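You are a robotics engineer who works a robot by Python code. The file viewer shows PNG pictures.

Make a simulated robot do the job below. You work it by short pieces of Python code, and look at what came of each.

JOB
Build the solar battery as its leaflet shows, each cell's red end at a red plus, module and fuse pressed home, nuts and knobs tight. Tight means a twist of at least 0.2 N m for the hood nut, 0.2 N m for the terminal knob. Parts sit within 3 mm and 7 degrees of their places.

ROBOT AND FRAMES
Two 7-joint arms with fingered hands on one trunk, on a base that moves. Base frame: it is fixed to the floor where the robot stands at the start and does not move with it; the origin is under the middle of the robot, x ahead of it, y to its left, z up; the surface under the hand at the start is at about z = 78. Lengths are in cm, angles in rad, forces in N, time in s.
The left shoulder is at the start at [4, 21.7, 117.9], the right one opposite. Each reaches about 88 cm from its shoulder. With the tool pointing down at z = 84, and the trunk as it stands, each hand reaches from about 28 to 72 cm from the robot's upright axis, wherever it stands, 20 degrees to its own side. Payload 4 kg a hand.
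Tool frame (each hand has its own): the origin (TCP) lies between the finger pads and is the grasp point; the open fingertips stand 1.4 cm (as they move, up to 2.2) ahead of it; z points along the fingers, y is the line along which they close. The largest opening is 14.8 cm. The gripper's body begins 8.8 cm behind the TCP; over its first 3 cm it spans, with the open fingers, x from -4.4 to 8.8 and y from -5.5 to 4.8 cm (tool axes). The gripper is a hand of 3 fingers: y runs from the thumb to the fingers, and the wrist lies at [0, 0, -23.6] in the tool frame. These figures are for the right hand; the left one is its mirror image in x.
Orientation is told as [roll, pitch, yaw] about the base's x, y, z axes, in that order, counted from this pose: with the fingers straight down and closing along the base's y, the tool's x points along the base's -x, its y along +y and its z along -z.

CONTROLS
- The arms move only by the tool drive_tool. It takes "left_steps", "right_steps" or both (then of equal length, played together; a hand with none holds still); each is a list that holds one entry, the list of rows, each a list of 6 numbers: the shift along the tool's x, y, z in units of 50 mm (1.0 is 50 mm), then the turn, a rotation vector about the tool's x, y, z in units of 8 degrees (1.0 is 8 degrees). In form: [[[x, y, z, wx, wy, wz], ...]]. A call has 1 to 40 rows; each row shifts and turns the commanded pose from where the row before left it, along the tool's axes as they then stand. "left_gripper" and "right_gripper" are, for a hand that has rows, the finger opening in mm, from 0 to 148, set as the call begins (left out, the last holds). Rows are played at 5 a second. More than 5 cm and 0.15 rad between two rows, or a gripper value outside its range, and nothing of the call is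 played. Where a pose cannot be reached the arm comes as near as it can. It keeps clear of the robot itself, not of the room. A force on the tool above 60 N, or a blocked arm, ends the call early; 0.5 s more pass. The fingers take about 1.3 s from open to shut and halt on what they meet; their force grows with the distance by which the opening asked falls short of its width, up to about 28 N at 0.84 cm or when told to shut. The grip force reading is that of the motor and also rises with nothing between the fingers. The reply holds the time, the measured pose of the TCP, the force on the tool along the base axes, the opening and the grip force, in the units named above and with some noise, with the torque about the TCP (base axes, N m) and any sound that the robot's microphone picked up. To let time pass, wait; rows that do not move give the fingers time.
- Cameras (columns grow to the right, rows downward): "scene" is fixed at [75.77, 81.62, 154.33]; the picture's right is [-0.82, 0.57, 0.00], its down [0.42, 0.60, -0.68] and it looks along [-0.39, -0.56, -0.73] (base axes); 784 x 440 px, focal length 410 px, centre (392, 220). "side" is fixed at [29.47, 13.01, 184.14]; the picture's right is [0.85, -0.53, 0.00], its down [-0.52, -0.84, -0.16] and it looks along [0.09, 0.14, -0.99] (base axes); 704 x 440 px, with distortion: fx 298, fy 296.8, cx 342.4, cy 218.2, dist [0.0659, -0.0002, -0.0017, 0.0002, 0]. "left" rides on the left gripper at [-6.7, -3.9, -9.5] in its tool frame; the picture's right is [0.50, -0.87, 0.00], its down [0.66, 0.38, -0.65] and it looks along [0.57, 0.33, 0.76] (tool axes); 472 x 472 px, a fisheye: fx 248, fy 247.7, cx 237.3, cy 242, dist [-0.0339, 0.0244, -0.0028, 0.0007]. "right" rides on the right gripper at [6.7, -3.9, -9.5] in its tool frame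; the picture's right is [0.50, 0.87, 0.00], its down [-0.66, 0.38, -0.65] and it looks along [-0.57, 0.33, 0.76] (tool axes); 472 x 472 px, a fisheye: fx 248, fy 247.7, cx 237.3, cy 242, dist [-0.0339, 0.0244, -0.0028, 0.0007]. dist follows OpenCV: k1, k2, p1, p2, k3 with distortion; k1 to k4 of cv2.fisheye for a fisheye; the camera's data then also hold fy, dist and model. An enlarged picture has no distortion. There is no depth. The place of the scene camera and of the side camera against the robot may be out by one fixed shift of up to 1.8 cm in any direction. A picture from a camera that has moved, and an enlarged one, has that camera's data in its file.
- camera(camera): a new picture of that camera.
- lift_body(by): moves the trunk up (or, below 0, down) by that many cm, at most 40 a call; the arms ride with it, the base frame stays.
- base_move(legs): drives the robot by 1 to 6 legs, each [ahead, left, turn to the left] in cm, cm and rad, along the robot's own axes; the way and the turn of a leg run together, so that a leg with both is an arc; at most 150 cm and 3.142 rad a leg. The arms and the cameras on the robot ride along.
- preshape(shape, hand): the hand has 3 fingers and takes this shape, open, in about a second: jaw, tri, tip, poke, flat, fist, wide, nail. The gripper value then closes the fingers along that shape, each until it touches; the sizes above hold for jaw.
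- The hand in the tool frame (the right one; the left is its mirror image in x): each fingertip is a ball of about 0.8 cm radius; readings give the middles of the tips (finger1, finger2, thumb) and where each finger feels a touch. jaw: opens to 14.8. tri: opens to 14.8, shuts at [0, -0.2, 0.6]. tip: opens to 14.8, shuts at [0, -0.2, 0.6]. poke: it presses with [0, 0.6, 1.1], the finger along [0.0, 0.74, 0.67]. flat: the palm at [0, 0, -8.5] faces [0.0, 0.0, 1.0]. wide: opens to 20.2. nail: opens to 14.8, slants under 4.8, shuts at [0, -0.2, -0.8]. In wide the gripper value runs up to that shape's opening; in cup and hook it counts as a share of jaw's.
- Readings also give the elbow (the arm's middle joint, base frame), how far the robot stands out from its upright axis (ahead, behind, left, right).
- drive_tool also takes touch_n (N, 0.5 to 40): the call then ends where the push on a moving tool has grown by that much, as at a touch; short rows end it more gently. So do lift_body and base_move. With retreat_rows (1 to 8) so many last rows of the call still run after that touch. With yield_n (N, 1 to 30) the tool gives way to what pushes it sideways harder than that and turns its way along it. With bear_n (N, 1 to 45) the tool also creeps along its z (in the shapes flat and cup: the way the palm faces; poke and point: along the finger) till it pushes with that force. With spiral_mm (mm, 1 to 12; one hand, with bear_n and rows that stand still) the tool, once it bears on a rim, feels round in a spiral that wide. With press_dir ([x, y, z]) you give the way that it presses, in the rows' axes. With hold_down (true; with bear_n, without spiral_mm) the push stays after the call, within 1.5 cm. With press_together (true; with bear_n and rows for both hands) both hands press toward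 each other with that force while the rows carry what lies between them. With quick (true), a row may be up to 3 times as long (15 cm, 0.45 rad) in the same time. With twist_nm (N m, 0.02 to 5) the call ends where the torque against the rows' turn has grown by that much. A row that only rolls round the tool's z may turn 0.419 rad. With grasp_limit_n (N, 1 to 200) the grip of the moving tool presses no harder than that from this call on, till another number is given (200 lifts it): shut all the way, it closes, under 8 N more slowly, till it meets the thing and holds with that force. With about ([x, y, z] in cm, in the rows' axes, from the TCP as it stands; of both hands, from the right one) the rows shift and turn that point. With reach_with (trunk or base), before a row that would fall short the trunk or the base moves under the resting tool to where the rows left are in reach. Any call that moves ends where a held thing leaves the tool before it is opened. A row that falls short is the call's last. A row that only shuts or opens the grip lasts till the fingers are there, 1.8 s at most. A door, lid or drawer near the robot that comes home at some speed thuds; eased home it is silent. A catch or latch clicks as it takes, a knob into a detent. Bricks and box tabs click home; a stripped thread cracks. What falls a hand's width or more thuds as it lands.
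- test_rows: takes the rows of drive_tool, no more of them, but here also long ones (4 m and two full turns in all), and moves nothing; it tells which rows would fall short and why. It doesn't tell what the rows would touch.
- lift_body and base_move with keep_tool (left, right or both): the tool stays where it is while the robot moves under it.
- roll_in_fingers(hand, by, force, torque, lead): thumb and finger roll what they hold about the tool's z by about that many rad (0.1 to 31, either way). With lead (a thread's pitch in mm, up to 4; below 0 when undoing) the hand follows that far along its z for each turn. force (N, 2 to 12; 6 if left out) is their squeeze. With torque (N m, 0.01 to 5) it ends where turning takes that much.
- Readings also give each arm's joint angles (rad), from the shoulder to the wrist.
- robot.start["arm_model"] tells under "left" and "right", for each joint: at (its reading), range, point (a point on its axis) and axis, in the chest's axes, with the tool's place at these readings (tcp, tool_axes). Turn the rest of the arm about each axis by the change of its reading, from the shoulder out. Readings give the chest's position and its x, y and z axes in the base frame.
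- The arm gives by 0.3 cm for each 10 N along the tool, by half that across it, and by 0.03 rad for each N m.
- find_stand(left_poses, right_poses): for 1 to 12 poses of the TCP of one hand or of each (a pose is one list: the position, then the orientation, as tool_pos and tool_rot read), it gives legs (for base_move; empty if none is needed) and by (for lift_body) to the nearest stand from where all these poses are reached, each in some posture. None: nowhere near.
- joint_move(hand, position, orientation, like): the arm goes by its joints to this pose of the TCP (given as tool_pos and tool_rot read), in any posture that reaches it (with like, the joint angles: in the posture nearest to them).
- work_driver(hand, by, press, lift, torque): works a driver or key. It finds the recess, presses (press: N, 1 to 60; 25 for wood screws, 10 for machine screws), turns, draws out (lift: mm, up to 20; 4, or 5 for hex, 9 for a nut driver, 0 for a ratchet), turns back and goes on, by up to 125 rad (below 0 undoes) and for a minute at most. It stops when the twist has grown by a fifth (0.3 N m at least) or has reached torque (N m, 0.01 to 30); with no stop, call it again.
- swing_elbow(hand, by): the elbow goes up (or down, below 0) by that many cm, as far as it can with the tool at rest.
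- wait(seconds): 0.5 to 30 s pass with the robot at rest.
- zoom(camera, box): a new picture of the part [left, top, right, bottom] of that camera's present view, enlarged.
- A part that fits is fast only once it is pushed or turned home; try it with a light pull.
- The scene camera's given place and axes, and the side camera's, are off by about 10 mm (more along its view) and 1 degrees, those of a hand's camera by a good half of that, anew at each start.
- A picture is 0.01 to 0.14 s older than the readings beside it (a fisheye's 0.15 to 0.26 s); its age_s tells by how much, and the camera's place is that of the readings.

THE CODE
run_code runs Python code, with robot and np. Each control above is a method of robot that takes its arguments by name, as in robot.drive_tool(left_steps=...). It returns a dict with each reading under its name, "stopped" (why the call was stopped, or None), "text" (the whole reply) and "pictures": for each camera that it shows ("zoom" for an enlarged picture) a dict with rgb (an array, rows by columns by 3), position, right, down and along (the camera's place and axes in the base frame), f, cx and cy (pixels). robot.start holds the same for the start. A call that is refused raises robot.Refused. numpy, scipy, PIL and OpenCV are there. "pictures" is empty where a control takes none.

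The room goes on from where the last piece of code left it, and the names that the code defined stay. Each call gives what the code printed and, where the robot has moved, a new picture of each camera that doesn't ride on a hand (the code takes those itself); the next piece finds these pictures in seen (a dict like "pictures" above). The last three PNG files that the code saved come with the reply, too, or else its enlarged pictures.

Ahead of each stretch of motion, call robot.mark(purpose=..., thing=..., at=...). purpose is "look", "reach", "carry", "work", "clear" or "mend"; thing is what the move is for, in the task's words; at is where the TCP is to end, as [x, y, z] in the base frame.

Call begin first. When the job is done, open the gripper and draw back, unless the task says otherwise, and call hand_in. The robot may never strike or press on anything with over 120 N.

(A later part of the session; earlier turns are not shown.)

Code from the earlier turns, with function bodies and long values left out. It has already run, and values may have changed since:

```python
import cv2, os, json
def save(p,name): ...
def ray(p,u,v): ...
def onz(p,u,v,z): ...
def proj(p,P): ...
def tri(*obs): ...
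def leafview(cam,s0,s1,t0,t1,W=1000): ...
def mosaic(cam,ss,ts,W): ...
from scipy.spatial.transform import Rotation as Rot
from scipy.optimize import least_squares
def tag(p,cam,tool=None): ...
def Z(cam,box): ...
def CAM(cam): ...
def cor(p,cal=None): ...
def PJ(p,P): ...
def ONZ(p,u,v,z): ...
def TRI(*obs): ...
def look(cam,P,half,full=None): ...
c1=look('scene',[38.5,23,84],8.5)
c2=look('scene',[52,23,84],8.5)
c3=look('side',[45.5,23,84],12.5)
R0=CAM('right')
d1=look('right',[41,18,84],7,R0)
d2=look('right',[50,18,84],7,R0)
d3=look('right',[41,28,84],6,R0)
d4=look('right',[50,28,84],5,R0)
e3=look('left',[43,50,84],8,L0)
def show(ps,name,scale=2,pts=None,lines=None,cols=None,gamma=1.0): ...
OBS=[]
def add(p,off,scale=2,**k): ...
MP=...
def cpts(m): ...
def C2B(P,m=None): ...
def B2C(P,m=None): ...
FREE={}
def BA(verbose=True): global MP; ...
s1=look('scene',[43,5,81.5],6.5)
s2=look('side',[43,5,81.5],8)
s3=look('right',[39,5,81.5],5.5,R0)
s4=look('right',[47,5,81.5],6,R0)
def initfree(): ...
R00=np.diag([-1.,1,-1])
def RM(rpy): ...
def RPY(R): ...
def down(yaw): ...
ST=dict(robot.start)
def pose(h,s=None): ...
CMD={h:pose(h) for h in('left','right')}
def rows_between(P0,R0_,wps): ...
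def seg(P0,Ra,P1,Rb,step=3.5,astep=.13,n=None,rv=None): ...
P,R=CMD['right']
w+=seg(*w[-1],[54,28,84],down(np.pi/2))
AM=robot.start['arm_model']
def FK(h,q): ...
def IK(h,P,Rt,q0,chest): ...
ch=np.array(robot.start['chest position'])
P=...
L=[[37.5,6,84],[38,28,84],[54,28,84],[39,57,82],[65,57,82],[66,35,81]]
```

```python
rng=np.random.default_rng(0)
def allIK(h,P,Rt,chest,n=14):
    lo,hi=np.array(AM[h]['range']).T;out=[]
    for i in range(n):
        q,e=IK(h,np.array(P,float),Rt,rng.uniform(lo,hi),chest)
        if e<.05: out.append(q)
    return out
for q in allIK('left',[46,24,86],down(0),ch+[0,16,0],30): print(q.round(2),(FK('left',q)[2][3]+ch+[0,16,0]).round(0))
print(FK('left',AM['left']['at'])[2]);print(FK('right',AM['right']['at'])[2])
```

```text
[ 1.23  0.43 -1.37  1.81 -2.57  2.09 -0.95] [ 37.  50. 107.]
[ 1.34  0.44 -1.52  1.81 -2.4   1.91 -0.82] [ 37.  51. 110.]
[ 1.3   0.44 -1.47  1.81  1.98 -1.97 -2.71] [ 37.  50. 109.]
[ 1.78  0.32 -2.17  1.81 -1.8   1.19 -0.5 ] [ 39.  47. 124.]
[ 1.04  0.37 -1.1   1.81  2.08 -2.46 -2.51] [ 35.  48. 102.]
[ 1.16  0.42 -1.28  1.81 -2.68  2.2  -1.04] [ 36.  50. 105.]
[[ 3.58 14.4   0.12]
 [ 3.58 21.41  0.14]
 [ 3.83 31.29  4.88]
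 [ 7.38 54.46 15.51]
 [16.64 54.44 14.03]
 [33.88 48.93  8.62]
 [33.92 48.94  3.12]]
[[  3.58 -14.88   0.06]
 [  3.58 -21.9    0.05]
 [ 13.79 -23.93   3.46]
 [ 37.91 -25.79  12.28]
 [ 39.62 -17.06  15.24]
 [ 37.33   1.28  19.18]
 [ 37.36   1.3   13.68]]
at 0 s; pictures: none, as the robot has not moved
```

```python
def rodr(a,t):
    K=np.array([[0,-a[2],a[1]],[a[2],0,-a[0]],[-a[1],a[0],0]]);return np.eye(3)+np.sin(t)*K+(1-np.cos(t))*K@K
_A={h:[np.array(a)/np.linalg.norm(a) for a in AM[h]['axis']] for h in AM};_P={h:np.array(AM[h]['point']) for h in AM}
def FK(h,q):
    m=AM[h];R=np.eye(3);t=np.zeros(3);pts=[];axs=[]
    for i in range(7):
        a=_A[h][i];p=_P[h][i]
        pts.append(R@p+t);axs.append(R@a)
        Ri=rodr(a,q[i]-m['at'][i]);t=t+R@(p-Ri@p);R=R@Ri
    return R@np.array(m['tcp'])+t,R@np.array(m['tool_axes']).T,np.array(pts),np.array(axs)
def IK(h,P,Rt,q0,chest,marg=.08):
    lo,hi=np.array(AM[h]['range']).T;lo=lo+marg;hi=hi-marg;q0=np.array(q0,float)
    def f(q):
        p,R,_,_=FK(h,q);return np.concatenate([p+chest-P,20*cv2.Rodrigues(R@Rt.T)[0].ravel(),.02*(q-q0)])
    def J(q):
        p,R,pt,ax=FK(h,q);return np.vstack([np.cross(ax,p-pt).T,20*ax.T,.02*np.eye(7)])
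    s=least_squares(f,np.clip(q0,lo+1e-3,hi-1e-3),jac=J,bounds=(lo,hi),max_nfev=80)
    return s.x,np.linalg.norm(s.fun[:6])
for q in allIK('left',[46,24,86],down(np.pi/2),ch+[0,16,0],60): print(q.round(2),(FK('left',q)[2][3]+ch+[0,16,0]).round(0))
qL=np.array([1.78,.32,-2.17,1.81,-1.8,1.19,-.5])
for by in(0,8,16,24):
  for dz in(0,8):
    out=[]
    for P in([41,17,84],[51,17,84],[51,31,84],[39,57,82],[48,57,82],[65,57,82],[66,35,81],[63,10,81],[39,15,87],[37.5,6,84],[38,-13,82],[58,-4,86]):
        q,e=IK('left',np.array(P,float),down(np.pi/2),qL,ch+[0,by,dz]);out.append(round(float(e),1))
    print(by,dz,out)
```

```text
[ 1.64  0.4  -1.95  1.81 -2.    1.44  0.99] [ 39.  49. 119.]
[ 1.68  0.38 -2.01  1.81 -1.95  1.37  1.02] [ 39.  49. 121.]
[ 1.79  0.32 -2.17  1.81  1.99 -1.19 -1.42] [ 39.  47. 124.]
[ 1.53  0.43 -1.79  1.81 -2.15  1.61  0.92] [ 38.  50. 116.]
[ 1.85  0.27 -2.27  1.81  2.02 -1.07 -1.47] [ 39.  45. 126.]
[ 0.94  0.32 -0.96  1.81  2.22 -2.75 -0.77] [34. 47. 99.]
[ 1.71  0.36 -2.06  1.81 -1.9   1.31  1.04] [ 39.  48. 122.]
[ 1.48  0.44 -1.73  1.81 -2.2   1.68  0.88] [ 38.  50. 115.]
[ 1.73  0.36 -2.08  1.81 -1.89  1.29  1.04] [ 39.  48. 122.]
[ 1.31  0.44 -1.48  1.81 -2.44  1.95  0.72] [ 37.  51. 109.]
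[ 1.55  0.42 -1.82  1.81 -2.12  1.58  0.93] [ 38.  50. 117.]
[ 1.97  0.15 -2.49  1.81 -1.44  0.81  1.09] [ 38.  41. 130.]
[ 1.4   0.44 -1.61  1.81 -2.32  1.81  0.81] [ 38.  51. 112.]
[ 1.73  0.35 -2.09  1.81 -1.88  1.28  1.05] [ 39.  48. 122.]
[ 1.11  0.4  -1.21  1.81 -2.78  2.3   0.45] [ 36.  49. 104.]
[ 1.36  0.44 -1.55  1.81 -2.37  1.87  0.77] [ 38.  51. 111.]
[ 1.84  0.28 -2.25  1.81  2.02 -1.09 -1.46] [ 39.  46. 126.]
[ 1.59  0.41 -1.88  1.81 -2.06  1.51  0.96] [ 39.  50. 118.]
0 0 [0.0, 0.0, 0.0, 0.0, 0.0, 4.6, 0.2, 0.0, 0.0, 0.0, 0.0, 0.0]
0 8 [0.0, 0.0, 0.0, 0.0, 0.0, 6.0, 1.6, 0.0, 0.0, 0.0, 0.0, 0.0]
8 0 [0.0, 0.0, 0.0, 0.0, 0.0, 2.2, 0.0, 0.0, 0.0, 0.0, 0.3, 0.3]
8 8 [0.0, 0.0, 0.0, 0.0, 0.0, 3.6, 0.8, 0.8, 0.0, 0.0, 0.6, 1.2]
16 0 [0.0, 0.0, 0.0, 0.0, 0.0, 0.4, 0.0, 1.3, 0.0, 0.0, 5.5, 4.2]
16 8 [0.0, 0.0, 0.0, 0.0, 0.0, 1.7, 0.7, 2.7, 0.0, 0.0, 5.8, 5.0]
24 0 [0.0, 0.0, 0.0, 0.0, 0.0, 0.0, 0.0, 4.1, 0.0, 0.0, 10.8, 8.6]
24 8 [0.0, 0.0, 0.0, 0.0, 0.0, 0.5, 1.2, 5.5, 0.0, 0.0, 11.1, 9.4]
at 0 s; pictures: none, as the robot has not moved
```

```python
def T2(*obs):
    X,e=TRI(*[(p,u/2,v/2) for p,u,v in obs]);return X,B2C(X),e
def pc(n,*obs):
    X,c,e=T2(*obs);print(n,'base',X.round(2),'case',c.round(2),e);return X
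pc('rib n01 outer +y top',(c1,987,610),(c3,391,419),(d3,588,1267-944))
pc('rib n01 outer -y top',(c1,956,572),(c3,411,455),(d3,534,1229-944))
pc('rib n12 outer +y top',(c1,862,466),(c3,472,551))
pc('rib n23 outer +y top',(c1,744,329),(c3,552,689),(d1,624,371))
pc('rib n23 outer -y top',(c1,716,292),(c3,572,724),(d1,576,337))
pc('rib f01 outer +y top',(c2,857,661),(d4,1228-944,1541-944))
pc('rib f01 outer -y top',(c2,828,619),(d4,1168-944,1509-944))
pc('rib f23 outer +y top',(c2,646,355),(d2,1335-944,634))
pc('rib f23 outer -y top',(c2,620,317),(d2,1277-944,606))
pc('spine FL top',(c2,1283,613),(c3,592,117))
pc('spine NL top',(c2,1392,560),(c3,517,161),(d3,475,1751-944))
pc('spine FR top',(c1,199,282),(c3,940,694),(d2,1316-944,212))
pc('inner NL',(c1,1146,732),(c3,293,279),(d3,851,1418-944))
pc('inner NR',(c1,610,110),(d1,391,177))
pc('inner FR',(c2,489,142),(c3,1162,574),(d2,1022-944,534))
pc('stop n mid',(c1,856,420),(c3,476,574))
pc('stop f mid',(c3,967,284),(d2,1507-944,761))
pc('pin NR shoulder',(c1,464,183),(d1,273,417))
pc('stud NR shoulder',(c1,553,57),(d1,403,370))
pc('red shoulder',(c1,672,713),(d3,365,1831-944))
pc('hood corner',(s1,311,669),(s2,1052,106),(s4,1393-944,848))
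for n,p,u,v in(('rib n01 bot',c1,988,661),('rib n23 bot',c1,745,378)):print(n,B2C(ONZ(p,u/2,v/2,MP['z'])))
g1=look('scene',[44,48,82],10);g2=look('side',[44,48,82],13);show(g1,'c1.png');show(g2,'c2.png')
```

```text
rib n01 outer +y top base [38.14 29.28 81.56] case [-8.01  5.13  1.51] [0.01, 0.03, 0.04]
rib n01 outer -y top base [38.09 28.1  81.52] case [-8.04  3.94  1.47] [0.04, 0.04, 0.06]
rib n12 outer +y top base [38.05 24.78 81.55] case [-7.99  0.63  1.5 ] [0.01, 0.01]
rib n23 outer +y top base [37.89 20.22 81.46] case [-8.02 -3.94  1.41] [0.01, 0.01, 0.01]
rib n23 outer -y top base [37.83 19.07 81.53] case [-8.05 -5.09  1.48] [0.01, 0.01, 0.02]
rib f01 outer +y top base [54.18 28.92 81.51] case [8.03 5.2  1.46] [0.02, 0.02]
rib f01 outer -y top base [54.15 27.72 81.49] case [8.03 4.   1.44] [0.02, 0.02]
rib f23 outer +y top base [53.93 19.87 81.52] case [ 8.02 -3.86  1.47] [0.02, 0.02]
rib f23 outer -y top base [53.91 18.67 81.53] case [ 8.03 -5.06  1.48] [0.0, 0.0]
spine FL top base [47.52 33.5  83.06] case [1.25 9.6  3.01] [0.07, 0.07]
spine NL top base [45.06 33.57 83.02] case [-1.21  9.6   2.97] [0.03, 0.05, 0.04]
spine FR top base [46.94 14.27 82.99] case [ 1.19 -9.64  2.94] [0.03, 0.05, 0.05]
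inner NL base [37.82 34.12 82.51] case [-8.47  9.95  2.46] [0.04, 0.02, 0.05]
inner NR base [37.27 14.22 82.53] case [-8.48 -9.96  2.47] [0.03, 0.03]
inner FR base [54.23 13.75 82.53] case [ 8.48 -9.97  2.47] [0.01, 0.01, 0.01]
stop n mid base [37.74 24.11 82.1 ] case [-8.28 -0.05  2.05] [0.02, 0.02]
stop f mid base [54.25 23.7  82.23] case [ 8.24 -0.02  2.18] [0.02, 0.02]
pin NR shoulder base [41.14 14.87 83.04] case [-4.63 -9.2   2.99] [0.02, 0.02]
stud NR shoulder base [38.97 15.05 85.53] case [-6.81 -9.08  5.48] [0.02, 0.02]
red shoulder base [46.19 31.02 85.57] case [-0.01  7.08  5.52] [0.01, 0.01]
hood corner base [51.24  6.84 82.9 ] case [  5.68 -16.95   2.85] [0.02, 0.03, 0.02]
rib n01 bot [-8.045  5.154  0.   ]
rib n23 bot [-7.998 -3.924  0.   ]
at 0 s; pictures: c1.png, c2.png
```

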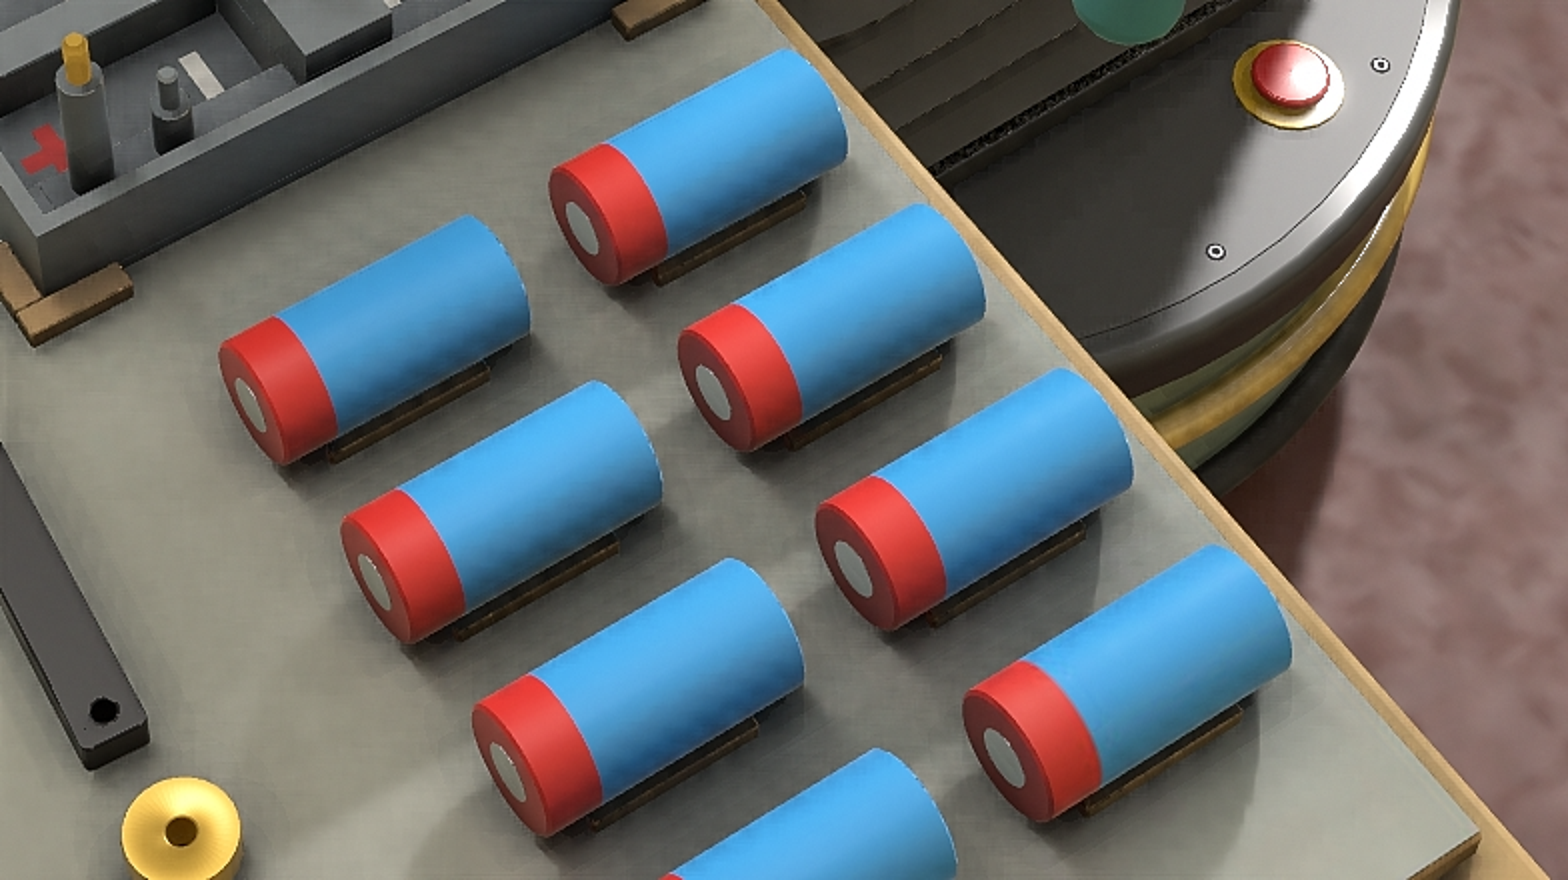

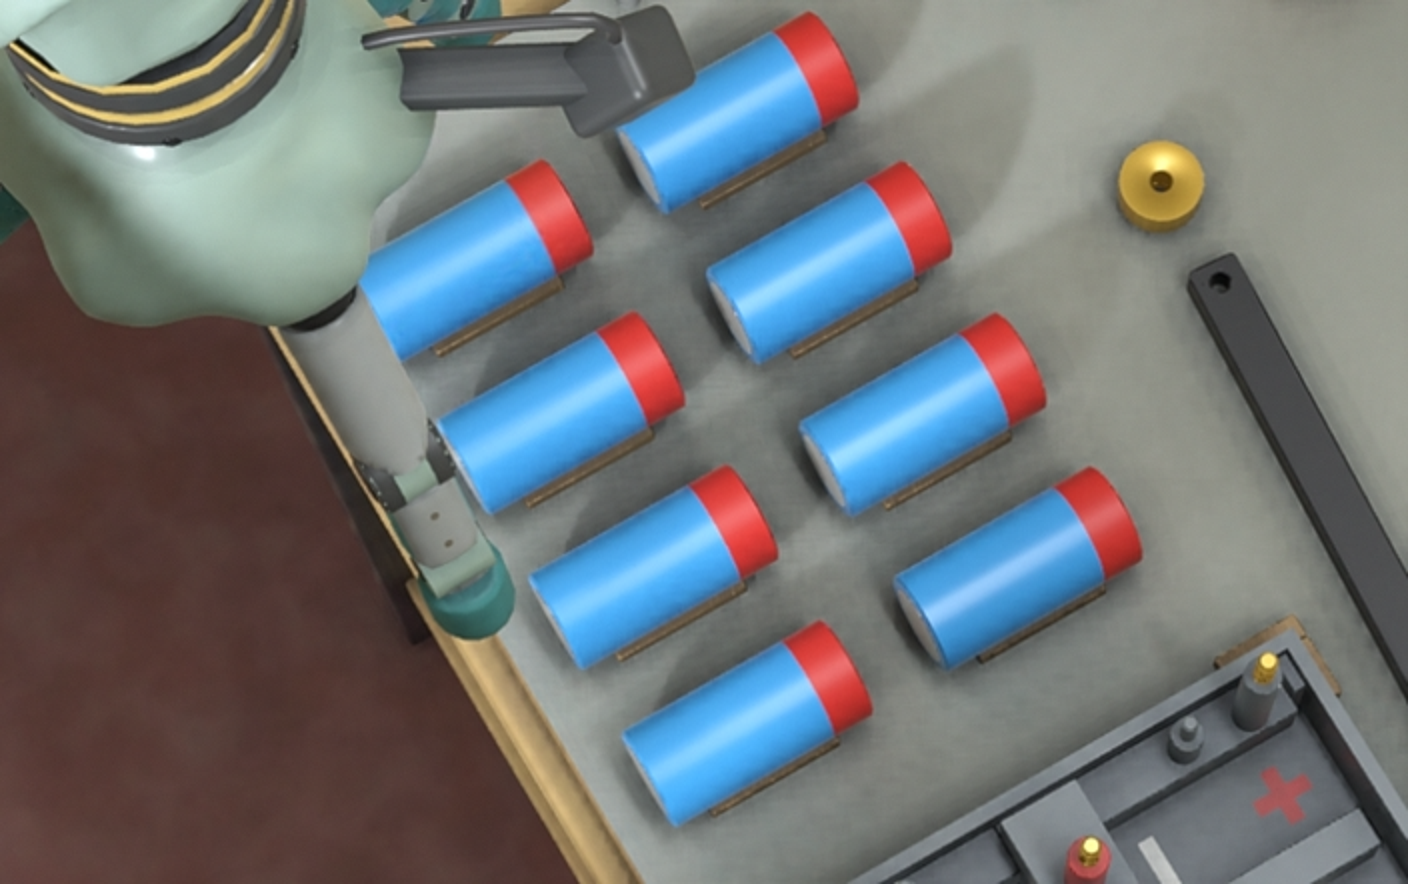

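```python
def cyl_outline(p,c,yaw,rad,L,pitch=0.):
    a=np.array([np.cos(yaw)*np.cos(pitch),np.sin(yaw)*np.cos(pitch),np.sin(pitch)]);b=np.array([-np.sin(yaw),np.cos(yaw),0]);n=np.cross(a,b)
    t=np.linspace(0,2*np.pi,72,endpoint=False)[:,None]
    P=np.vstack([c+s*a*(L/2-dl)+(rad-dr)*(np.cos(t)*b+np.sin(t)*n) for s in(-1,1) for dl,dr in((0,.08),(.08,0))])
    uv=PJ(p,P);return uv[cv2.convexHull(uv.astype(np.float32),returnPoints=False).ravel()]
def cellmask(p):
    h=cv2.cvtColor(p['rgb'],cv2.COLOR_RGB2HSV).astype(int)
    blue=(h[...,0]>95)&(h[...,0]<115)&(h[...,1]>70)&(h[...,2]>70);red=((h[...,0]<7)|(h[...,0]>172))&(h[...,1]>110)&(h[...,2]>50)
    return blue|red
def sdist(poly,pts):
    A=poly;B=np.roll(poly,-1,0);d=B-A;ok=np.linalg.norm(d,axis=1)>1e-6;A=A[ok];d=d[ok];n=np.stack([d[:,1],-d[:,0]],1);n/=np.linalg.norm(n,axis=1)[:,None]
    if ((poly.mean(0)-A)*n).sum(1).mean()>0:n=-n
    return ((pts[:,None]-A[None])*n[None]).sum(2).max(1)
def contour_pts(m):
    m=m.astype(np.uint8);cs,_=cv2.findContours(cv2.resize(m,None,fx=3,fy=3,interpolation=cv2.INTER_NEAREST),cv2.RETR_EXTERNAL,cv2.CHAIN_APPROX_NONE)
    return (np.vstack([c[:,0] for c in cs if len(c)>60])[::4]+.5)/3
def fitcell(ps,c0,yaw0,rad=None,L=None,win=(14,5,2.5),tilt=False):
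    cp=[contour_pts(cellmask(p)) for p in ps]
    x=np.array(list(c0)+[yaw0,rad or 1.6,L or 6.5,0.])
    for w in win:
        sel=[q[np.abs(sdist(cyl_outline(p,x[:3],x[3],x[4],x[5],x[6]),q))<w] for p,q in zip(ps,cp)]
        def f(x): return np.concatenate([sdist(cyl_outline(p,x[:3],x[3],x[4],x[5],x[6]),q) for p,q in zip(ps,sel) if len(q)]+[[1e3*(x[4]-rad) if rad else 0,1e3*(x[5]-L) if L else 0,0 if tilt else 1e4*x[6]]])
        s=least_squares(f,x,loss='soft_l1',f_scale=.5,diff_step=1e-5);x=s.x
    return x,[len(q) for q in sel],float(np.median(np.abs(s.fun)))
CELL={}
for nm,uv in dict(n0=(748,722),n1=(653,567),n2=(560,412),n3=(468,260),f0=(1018,568),f1=(924,414),f2=(830,262),f3=(738,112)).items():
    c0=ONZ(g2,uv[0]/2,uv[1]/2,81.3)
    x,n,e=fitcell([g1,g2,e3],c0,-.027);CELL[nm]=x;print(nm,x,B2C(x[:3]),n,round(e,2))
P,R=CMD['right'];dy=np.array([0,18,0])
w=[(P,R)]
for T in([37.6,6,92],[37.6,6,84],[37.9,28.7,89],[54.4,28.3,84],[54,19,90],[46,26,84],[38,-13,90],[38,-13,82],[58,-4,86],[46,24,96],[63,10,81],[39,15,87]):
    w+=seg(*w[-1],np.array(T)-dy,down(np.pi/2),step=14,astep=.6)
print(len(w));print(robot.test_rows(right_steps=[rows_between(P,R,w[1:])])['text'])
```

```text
n0 [40.702 40.306 81.124 -0.026  1.555  6.636 -0.   ] [-5.751 16.216  1.073] [357, 282, 323] 0.42
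n1 [40.845 45.723 81.155 -0.025  1.557  6.625  0.   ] [-5.754 21.635  1.104] [376, 283, 329] 0.45
n2 [40.992 51.16  81.151 -0.027  1.569  6.603  0.   ] [-5.753 27.074  1.099] [391, 282, 301] 0.39
n3 [41.107 56.568 81.114 -0.021  1.556  6.633  0.   ] [-5.783 32.483  1.062] [411, 243, 282] 0.32
f0 [49.779 40.078 81.129 -0.024  1.55   6.632 -0.   ] [ 3.329 16.232  1.078] [380, 264, 244] 0.36
f1 [49.906 45.487 81.148 -0.024  1.554  6.629 -0.   ] [ 3.311 21.642  1.096] [395, 267, 407] 0.4
f2 [50.039 50.926 81.131 -0.027  1.572  6.613 -0.   ] [ 3.298 27.082  1.08 ] [408, 266, 424] 0.37
f3 [50.172 56.325 81.124 -0.022  1.554  6.635 -0.   ] [ 3.285 32.483  1.073] [197, 221, 386] 0.3
24
every row is in reach
right fingertips at the last pose, as now bent (base frame): [[34.8, -10.2, 86.6], [34.8, 4.0, 86.6], [47.1, -3.1, 86.6]]
at 0 s; pictures: scene, side
```

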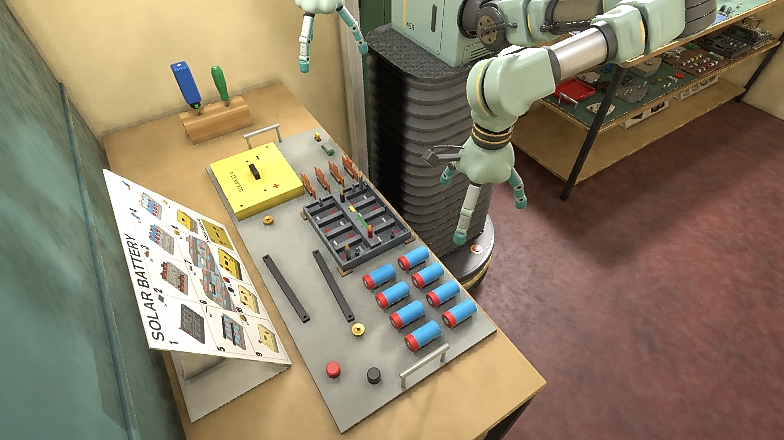

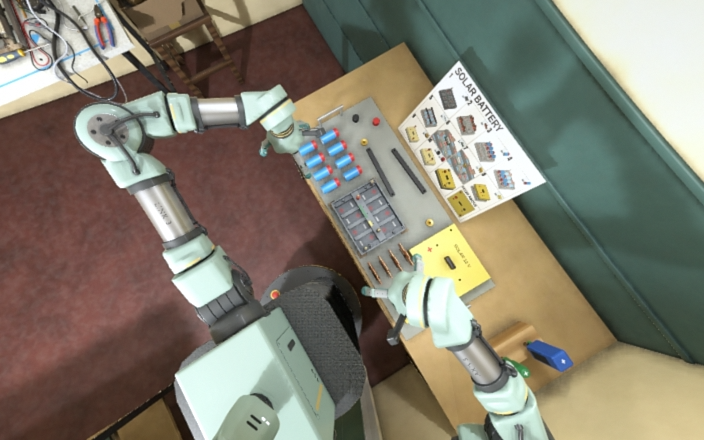

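```python
K={}
for nm,P,h in(('knobs',[61,55,80.5],8),('barL',[61,44,80.5],7),('barR',[61,26,80.5],7),('nutR',[63,10,80.5],6),('hood',[60,-3,83],12),('mod',[39,-9,80.5],6)):
    K[nm,'scene']=look('scene',P,h);K[nm,'side']=look('side',P,max(h,9))
K['mod','right']=look('right',[39,-5,80.5],4.5,R0);K['fuse','right']=look('right',[39,-13,80.5],4.5,R0);K['hood','right']=look('right',[60,-3,83],13,R0)
show([K['knobs','scene'],K['knobs','side'],K['barL','scene'],K['barL','side']],'c1.png',1.25,cols=2)
show([K['barR','scene'],K['barR','side'],K['nutR','scene'],K['nutR','side']],'c2.png',1.25,cols=2)
show([K['hood','scene'],K['hood','side'],K['mod','scene'],K['hood','right']],'c3.png',1.25,cols=2)
```

```text
at 0 s; pictures: c1.png, c2.png, c3.png
```

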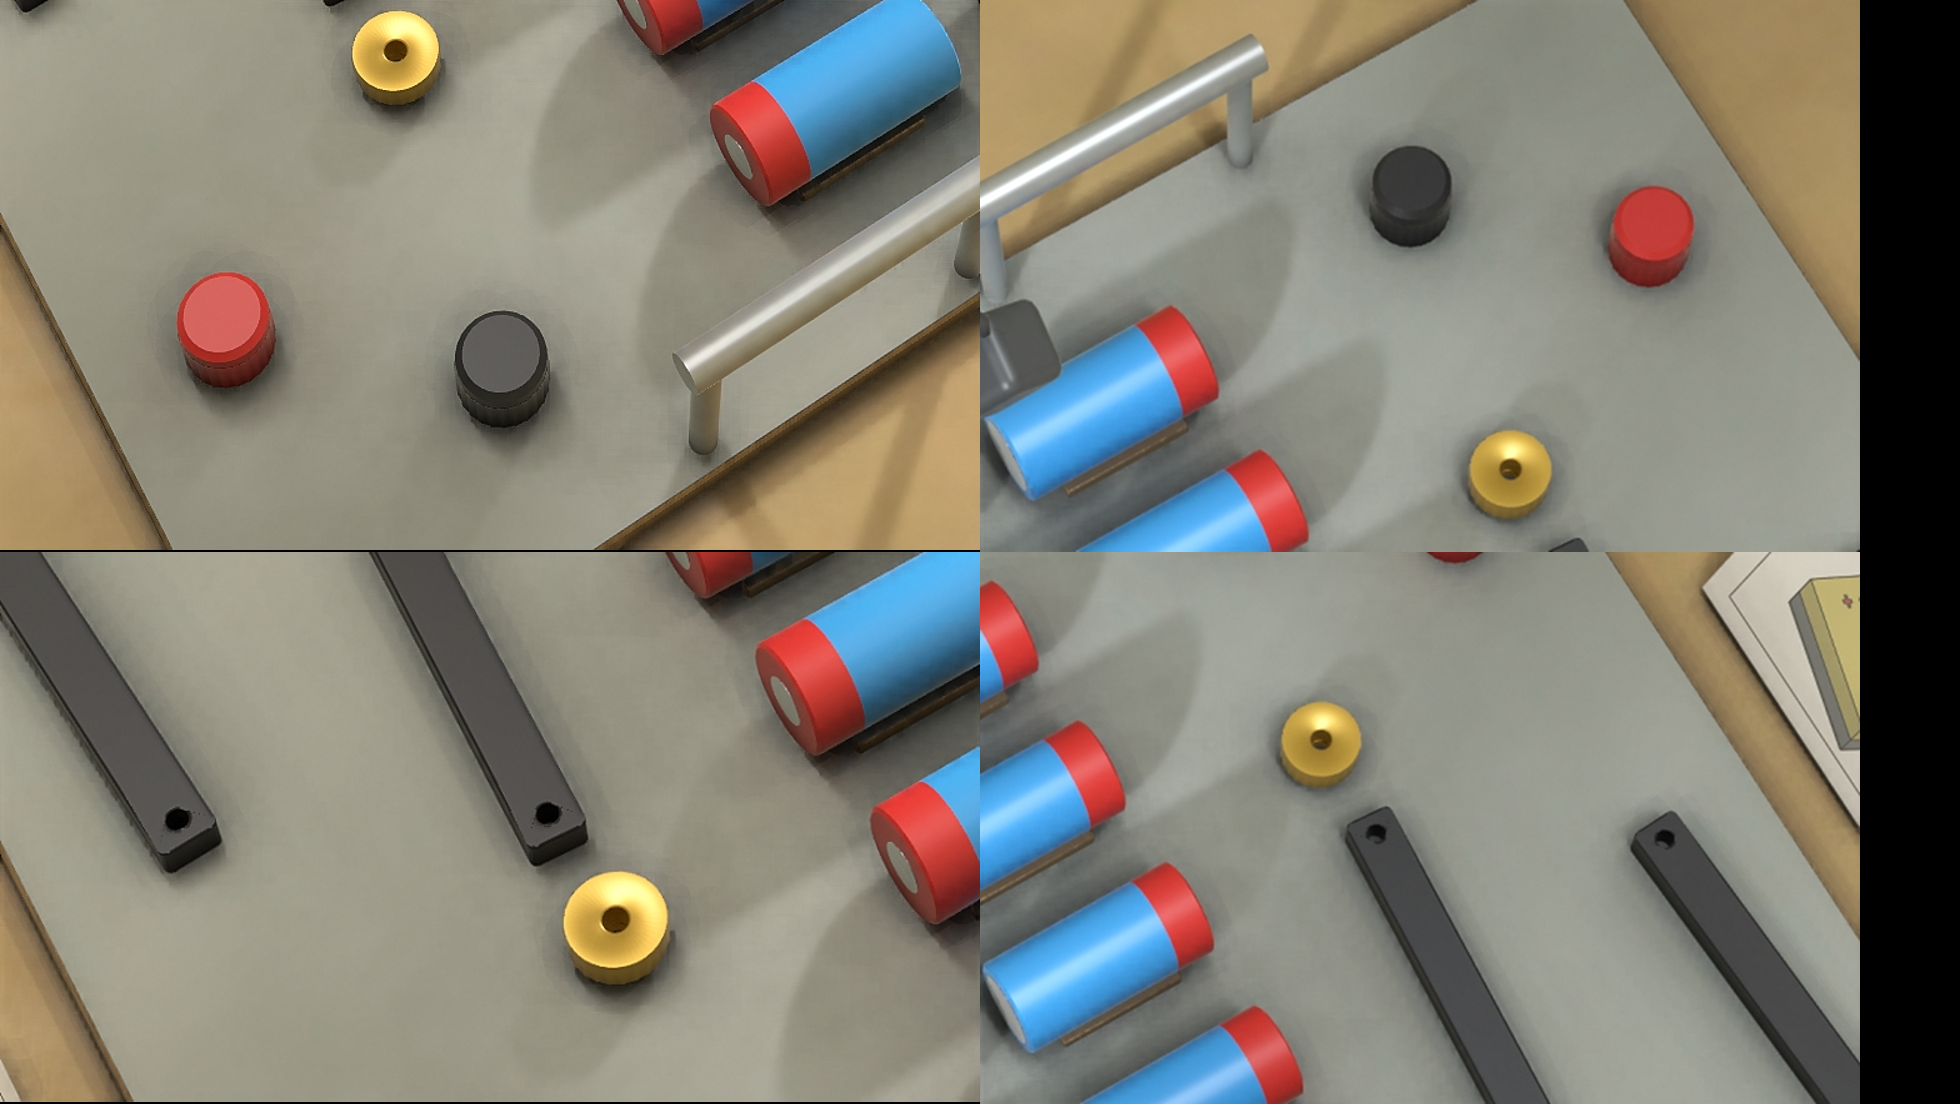

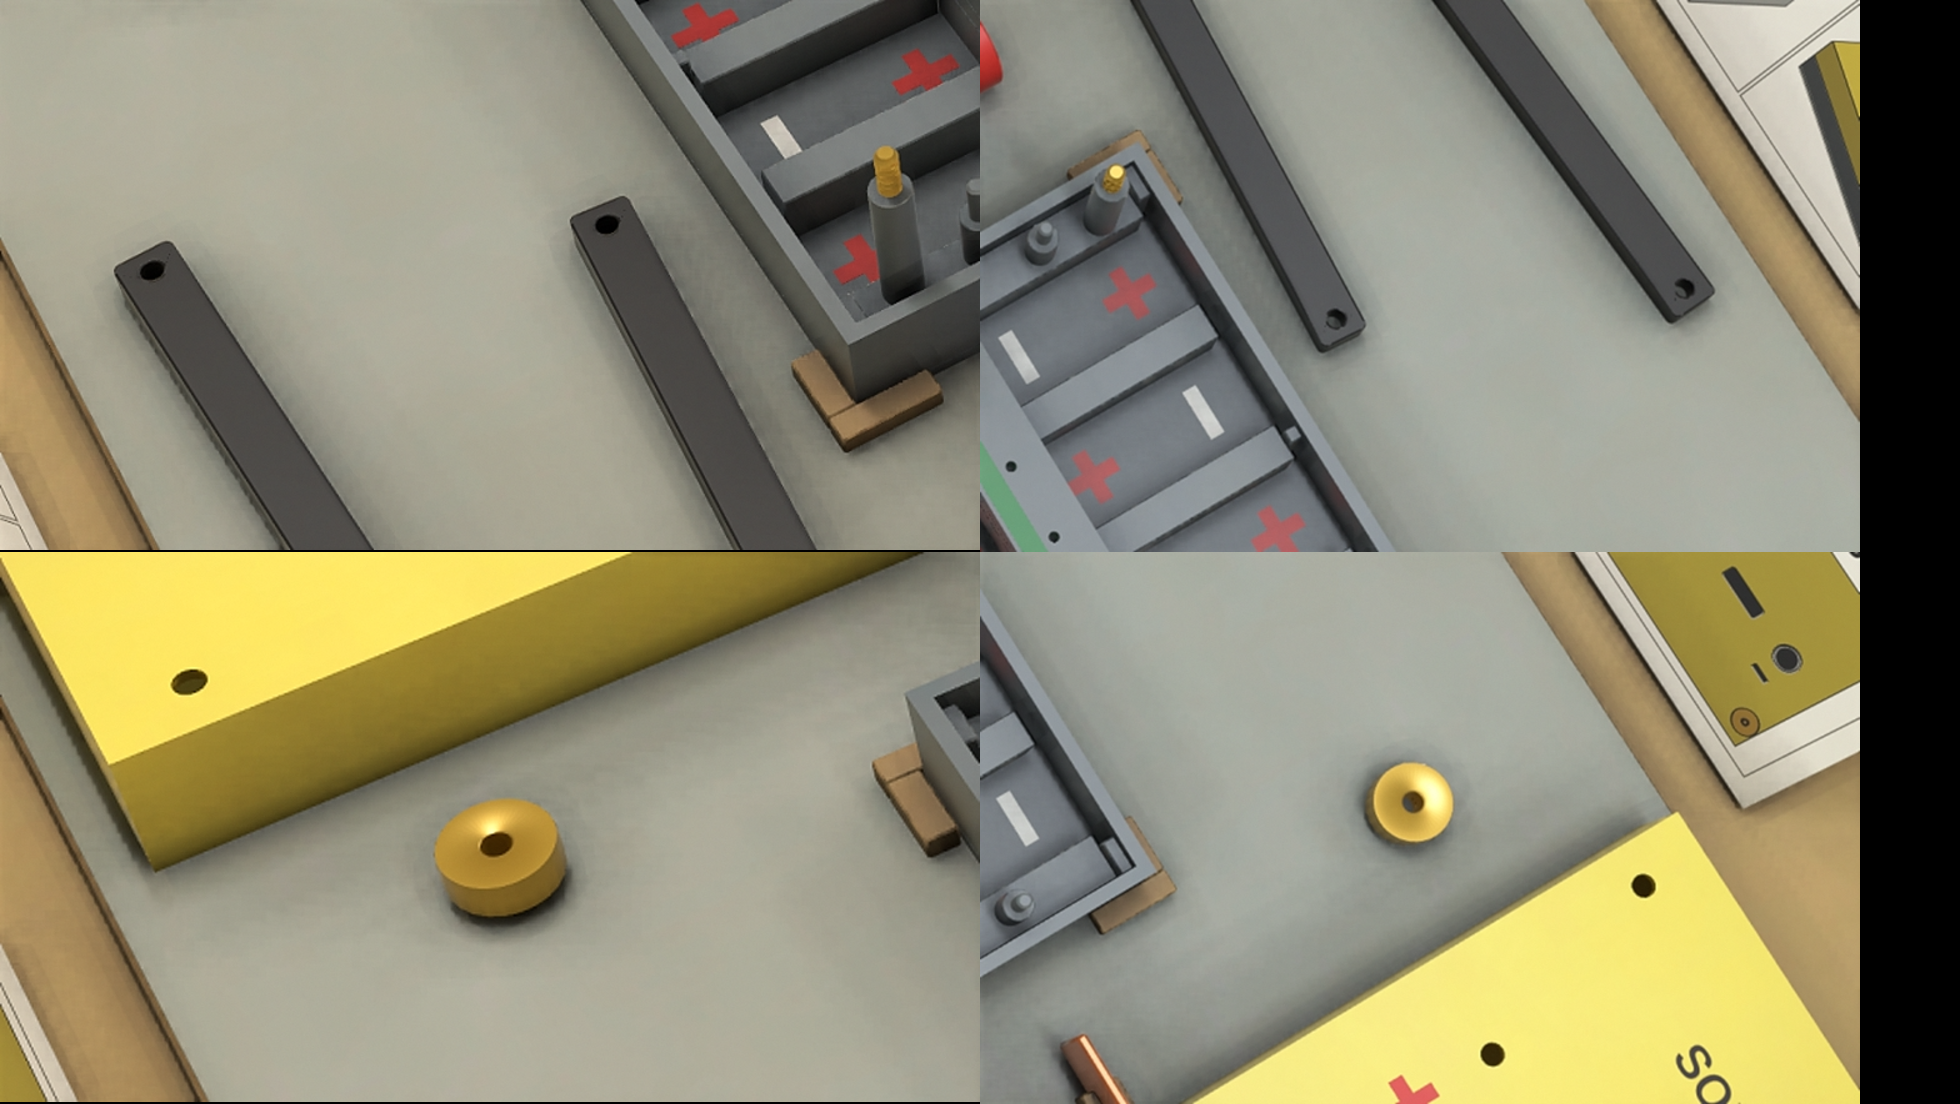

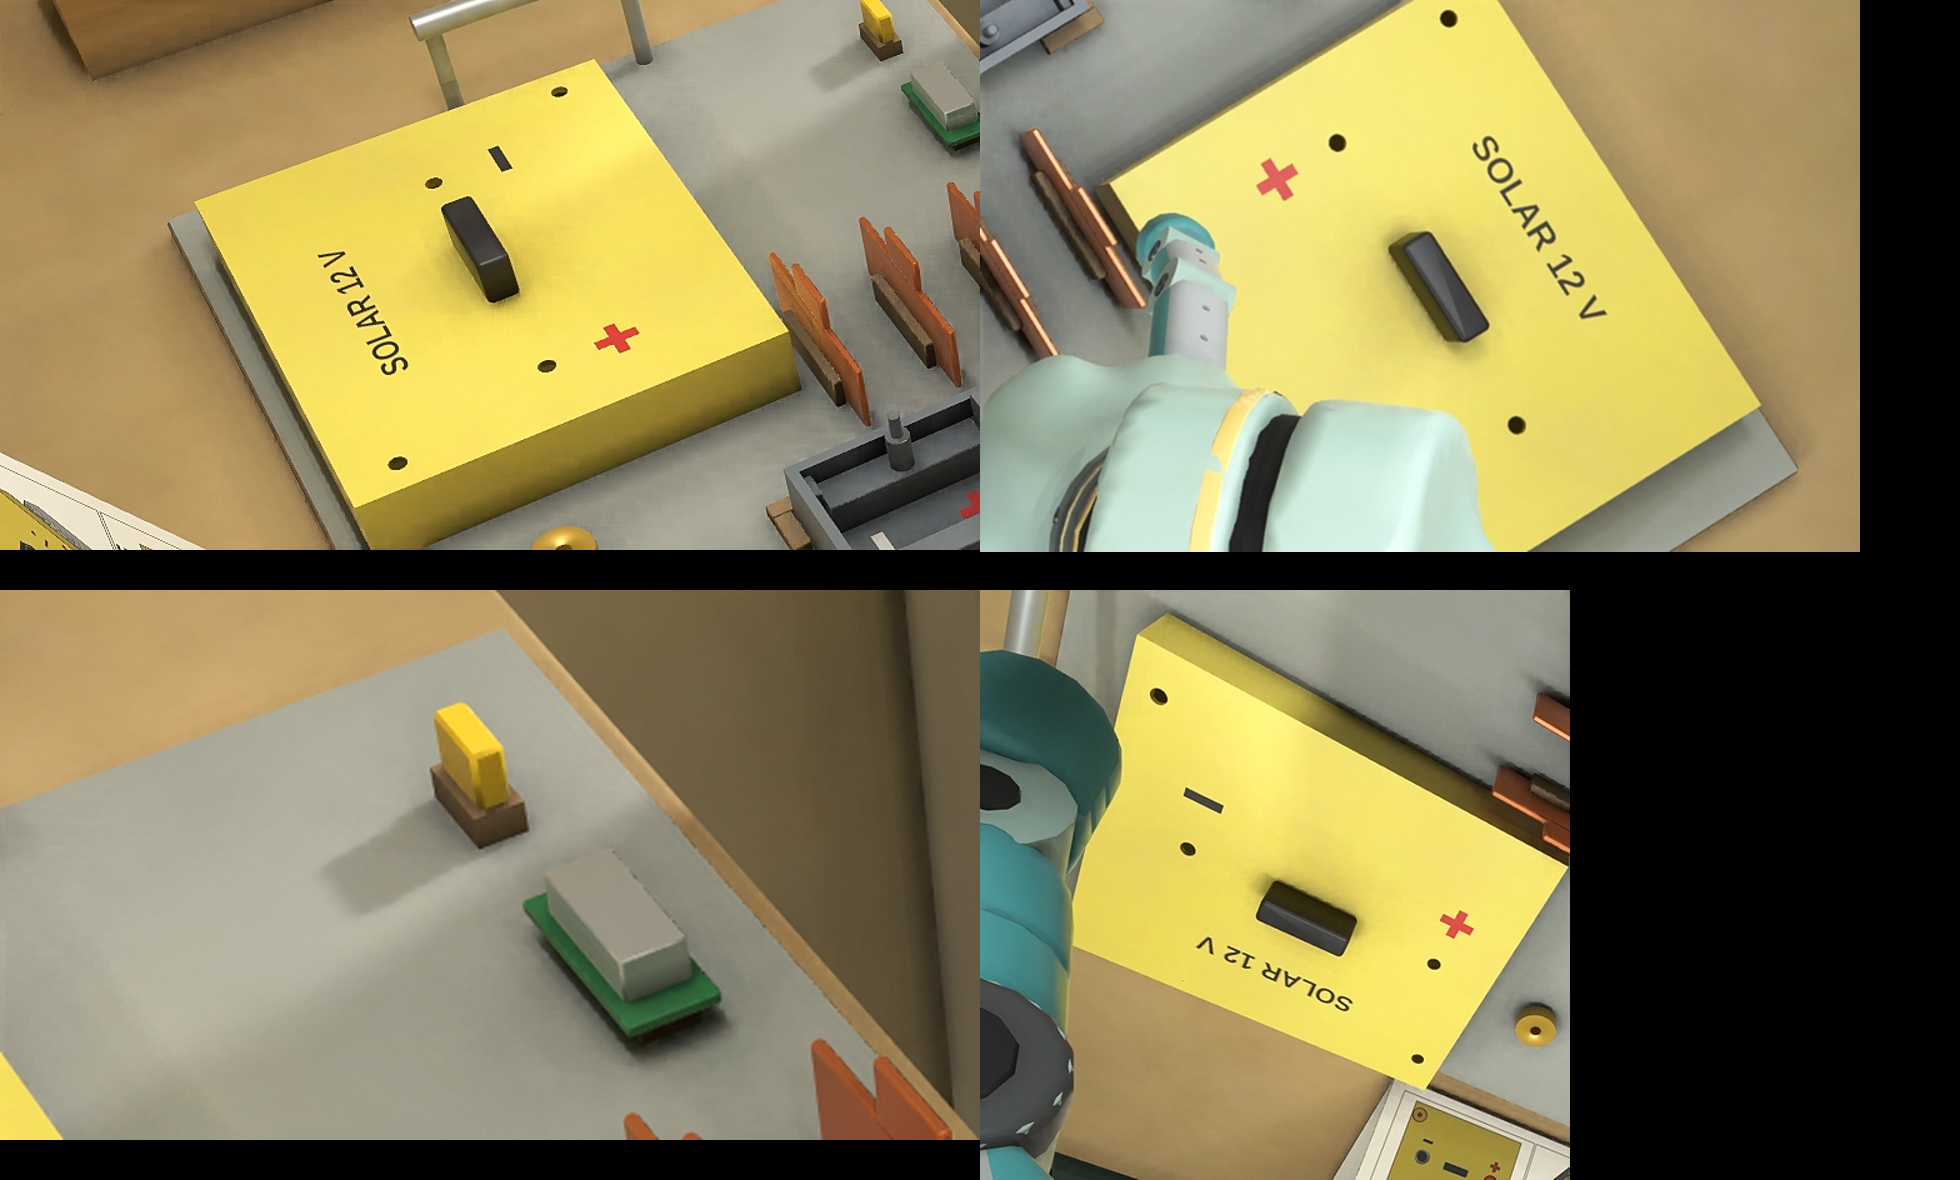

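```python
s=1.25
add(K['knobs','scene'],(0,0),s,knR=(222,314),knB=(501,353),nutL=(396,50))
add(K['knobs','side'],(980,0),s,knB=(1413,177),knR=(1655,215),nutL=(1510,469))
add(K['barL','scene'],(0,552),s,b1L=(177,819),b0L=(547,813),nutL=(616,918))
add(K['barL','side'],(980,552),s,nutL=(1321,739),b0L=(1376,833),b1L=(1664,839))
add(K['barR','scene'],(0,0),s,b1R=(152,270),b0R=(607,224),sFL=(885,153))
add(K['barR','side'],(980,0),s,b0R=(1337,319),b1R=(1684,288),sFL=(1116,172))
add(K['nutR','scene'],(0,552),s,nutR=(496,843),hFL=(189,682),cFL=(108,764))
add(K['nutR','side'],(980,552),s,nutR=(1413,802),hFL=(1643,885),hRed=(1492,1054),cFL=(1677,812))
add(K['hood','scene'],(0,0),s,hNR=(559,92),hBlk=(434,183),hRed=(547,366),hFL=(398,463),cNR=(595,59),cFR=(195,202),cFL=(354,508),cNL=(789,331),plus=(616,339))
add(K['hood','side'],(980,0),s,hFL=(1448,18),hRed=(1337,143),hBlk=(1517,425),cNL=(1112,183),cFR=(1761,405),plus=(1277,180))
add(K['hood','right'],(980,590),s,hNR=(1158,696),hBlk=(1188,849),hRed=(1434,964),hFL=(1417,1059),cNR=(1137,635),cNL=(1568,867),plus=(1457,924),nutR=(1535,1030))
initfree();BA()
for k in sorted(FREE):
    if k[0]!='s':print(k,FREE[k].round(2),B2C(FREE[k]).round(2))
LOG=[]
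def upd(r,quiet=False):
    global ST
    for k,v in r.items():
        if k not in('pictures',): ST[k]=v
    LOG.append({k:v for k,v in r.items() if k!='pictures'})
    if not quiet: print(r['text'])
    return r
robot.mark(purpose='reach',thing='copper strips',at=[38.2,19.8,113])
r=upd(robot.base_move(legs=[[0,18,0]]))
```

```text
{'x': 46.034, 'y': 23.935, 'z': 80.069, 'yaw': -0.027, 'A': 8.943, 'B': 10.423, 'zr': 2.467, 'h1': 3.453, 'h2': 0.887, 'h3': -2.161, 'h4': -3.149, 'zs': 3.08, 'ry': 7.082, 'by': -6.099, 'zt': 6.876, 'sx': 6.794, 'sy': 9.061, 'zt2': 6.86, 'px': 4.622, 'py': 9.143, 'zp': 4.17, 'ci': 2.579, 'co': 6.686, 'pit': 4.535}
scene [ 0.838 -0.606 -1.27  -0.026 -0.009 -0.013]
side [-0.476 -0.907  0.506 -0.005 -0.002 -0.001]
right [-0.057 -0.257  0.34  -0.    -0.002  0.004]
left [ 0.026  0.075 -0.424  0.011  0.002  0.003]
rms 0.6841836806282363 [('left', 'NL', array([ 2.3, -1.9])), ('side', 'NR', array([ 1.9, -0.3]))]
sd [0.261 0.247 0.434 0.004]
b0L [59.69 44.51 80.63] [13.1  20.93  0.56]
b0R [57.92 26.27 80.59] [11.82  2.65  0.52]
b1L [67.29 39.53 80.6 ] [20.84 16.16  0.53]
b1R [67.89 21.24 80.59] [21.92 -2.12  0.52]
cFL [69.17  6.36 82.91] [ 23.6  -16.95   2.84]
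cFR [ 68.6  -14.49  82.86] [ 23.57 -37.81   2.79]
cNL [51.29  6.83 82.93] [  5.71 -16.96   2.86]
cNR [ 50.67 -13.98  82.94] [  5.64 -37.78   2.87]
hBlk [59.76 -9.92 82.9 ] [ 14.62 -33.48   2.83]
hFL [66.97  5.07 82.92] [ 21.43 -18.3    2.85]
hNR [ 52.89 -12.74  82.86] [  7.83 -36.49   2.79]
hRed [60.11  3.28 82.91] [ 14.62 -20.28   2.84]
knB [62.15 57.35 81.7 ] [15.22 33.83  1.63]
knR [67.77 52.31 81.77] [20.97 28.94  1.7 ]
nutL [59.8  47.99 80.92] [13.12 24.41  0.85]
nutR [63.14 10.82 80.83] [ 17.45 -12.65   0.76]
plus [57.19  3.32 82.86] [ 11.7  -20.31   2.79]
time_s: 2.1
left_tool_pos: [34.85, 67.39, 102.19]
left_tool_rot: [-0.005, 0.001, -0.001]
left_force: [0.2, -0.3, -0.1]
left_wrist_torque: [-0.04, -0.01, -0.06]
left_opening: 14.78
left_finger_force: 0.0
left_shape: jaw
left_fingertips: [[-7.06, 4.04, 0.5], [7.06, 4.07, 0.6], [-0.04, -8.18, 0.6]]
left_joint angles: [-0.056, 2.014, -0.096, 1.943, -1.641, 1.517, -1.707]
left_elbow: [7.97, 72.93, 133.19]
right_tool_pos: [38.29, 19.79, 113.12]
right_tool_rot: [-0.003, 0.004, -0.001]
right_force: [-0.2, -0.2, 0.1]
right_wrist_torque: [-0.03, 0.02, 0.0]
right_opening: 14.8
right_finger_force: 0.1
right_shape: jaw
right_fingertips: [[7.15, 4.03, 0.6], [-7.12, 4.03, 0.56], [-0.07, -8.23, 0.62]]
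right_joint angles: [1.89, 0.183, -1.33, 1.798, -1.981, 2.225, 2.471]
right_elbow: [38.57, -7.38, 130.08]
trunk travel left (down, up): [-35.0, 15.6]
robot x, y, heading: [-0.12, 17.91, 0.001]
stands out: [46.5, 27.6, 62.7, 30.9]
chest position: [0.45, 18.32, 117.78]
chest axes: [[1.0, -0.0013, -0.0036], [0.0013, 1.0, -0.0038], [0.0036, 0.0038, 1.0]]
at 2 s; pictures: scene, side
```

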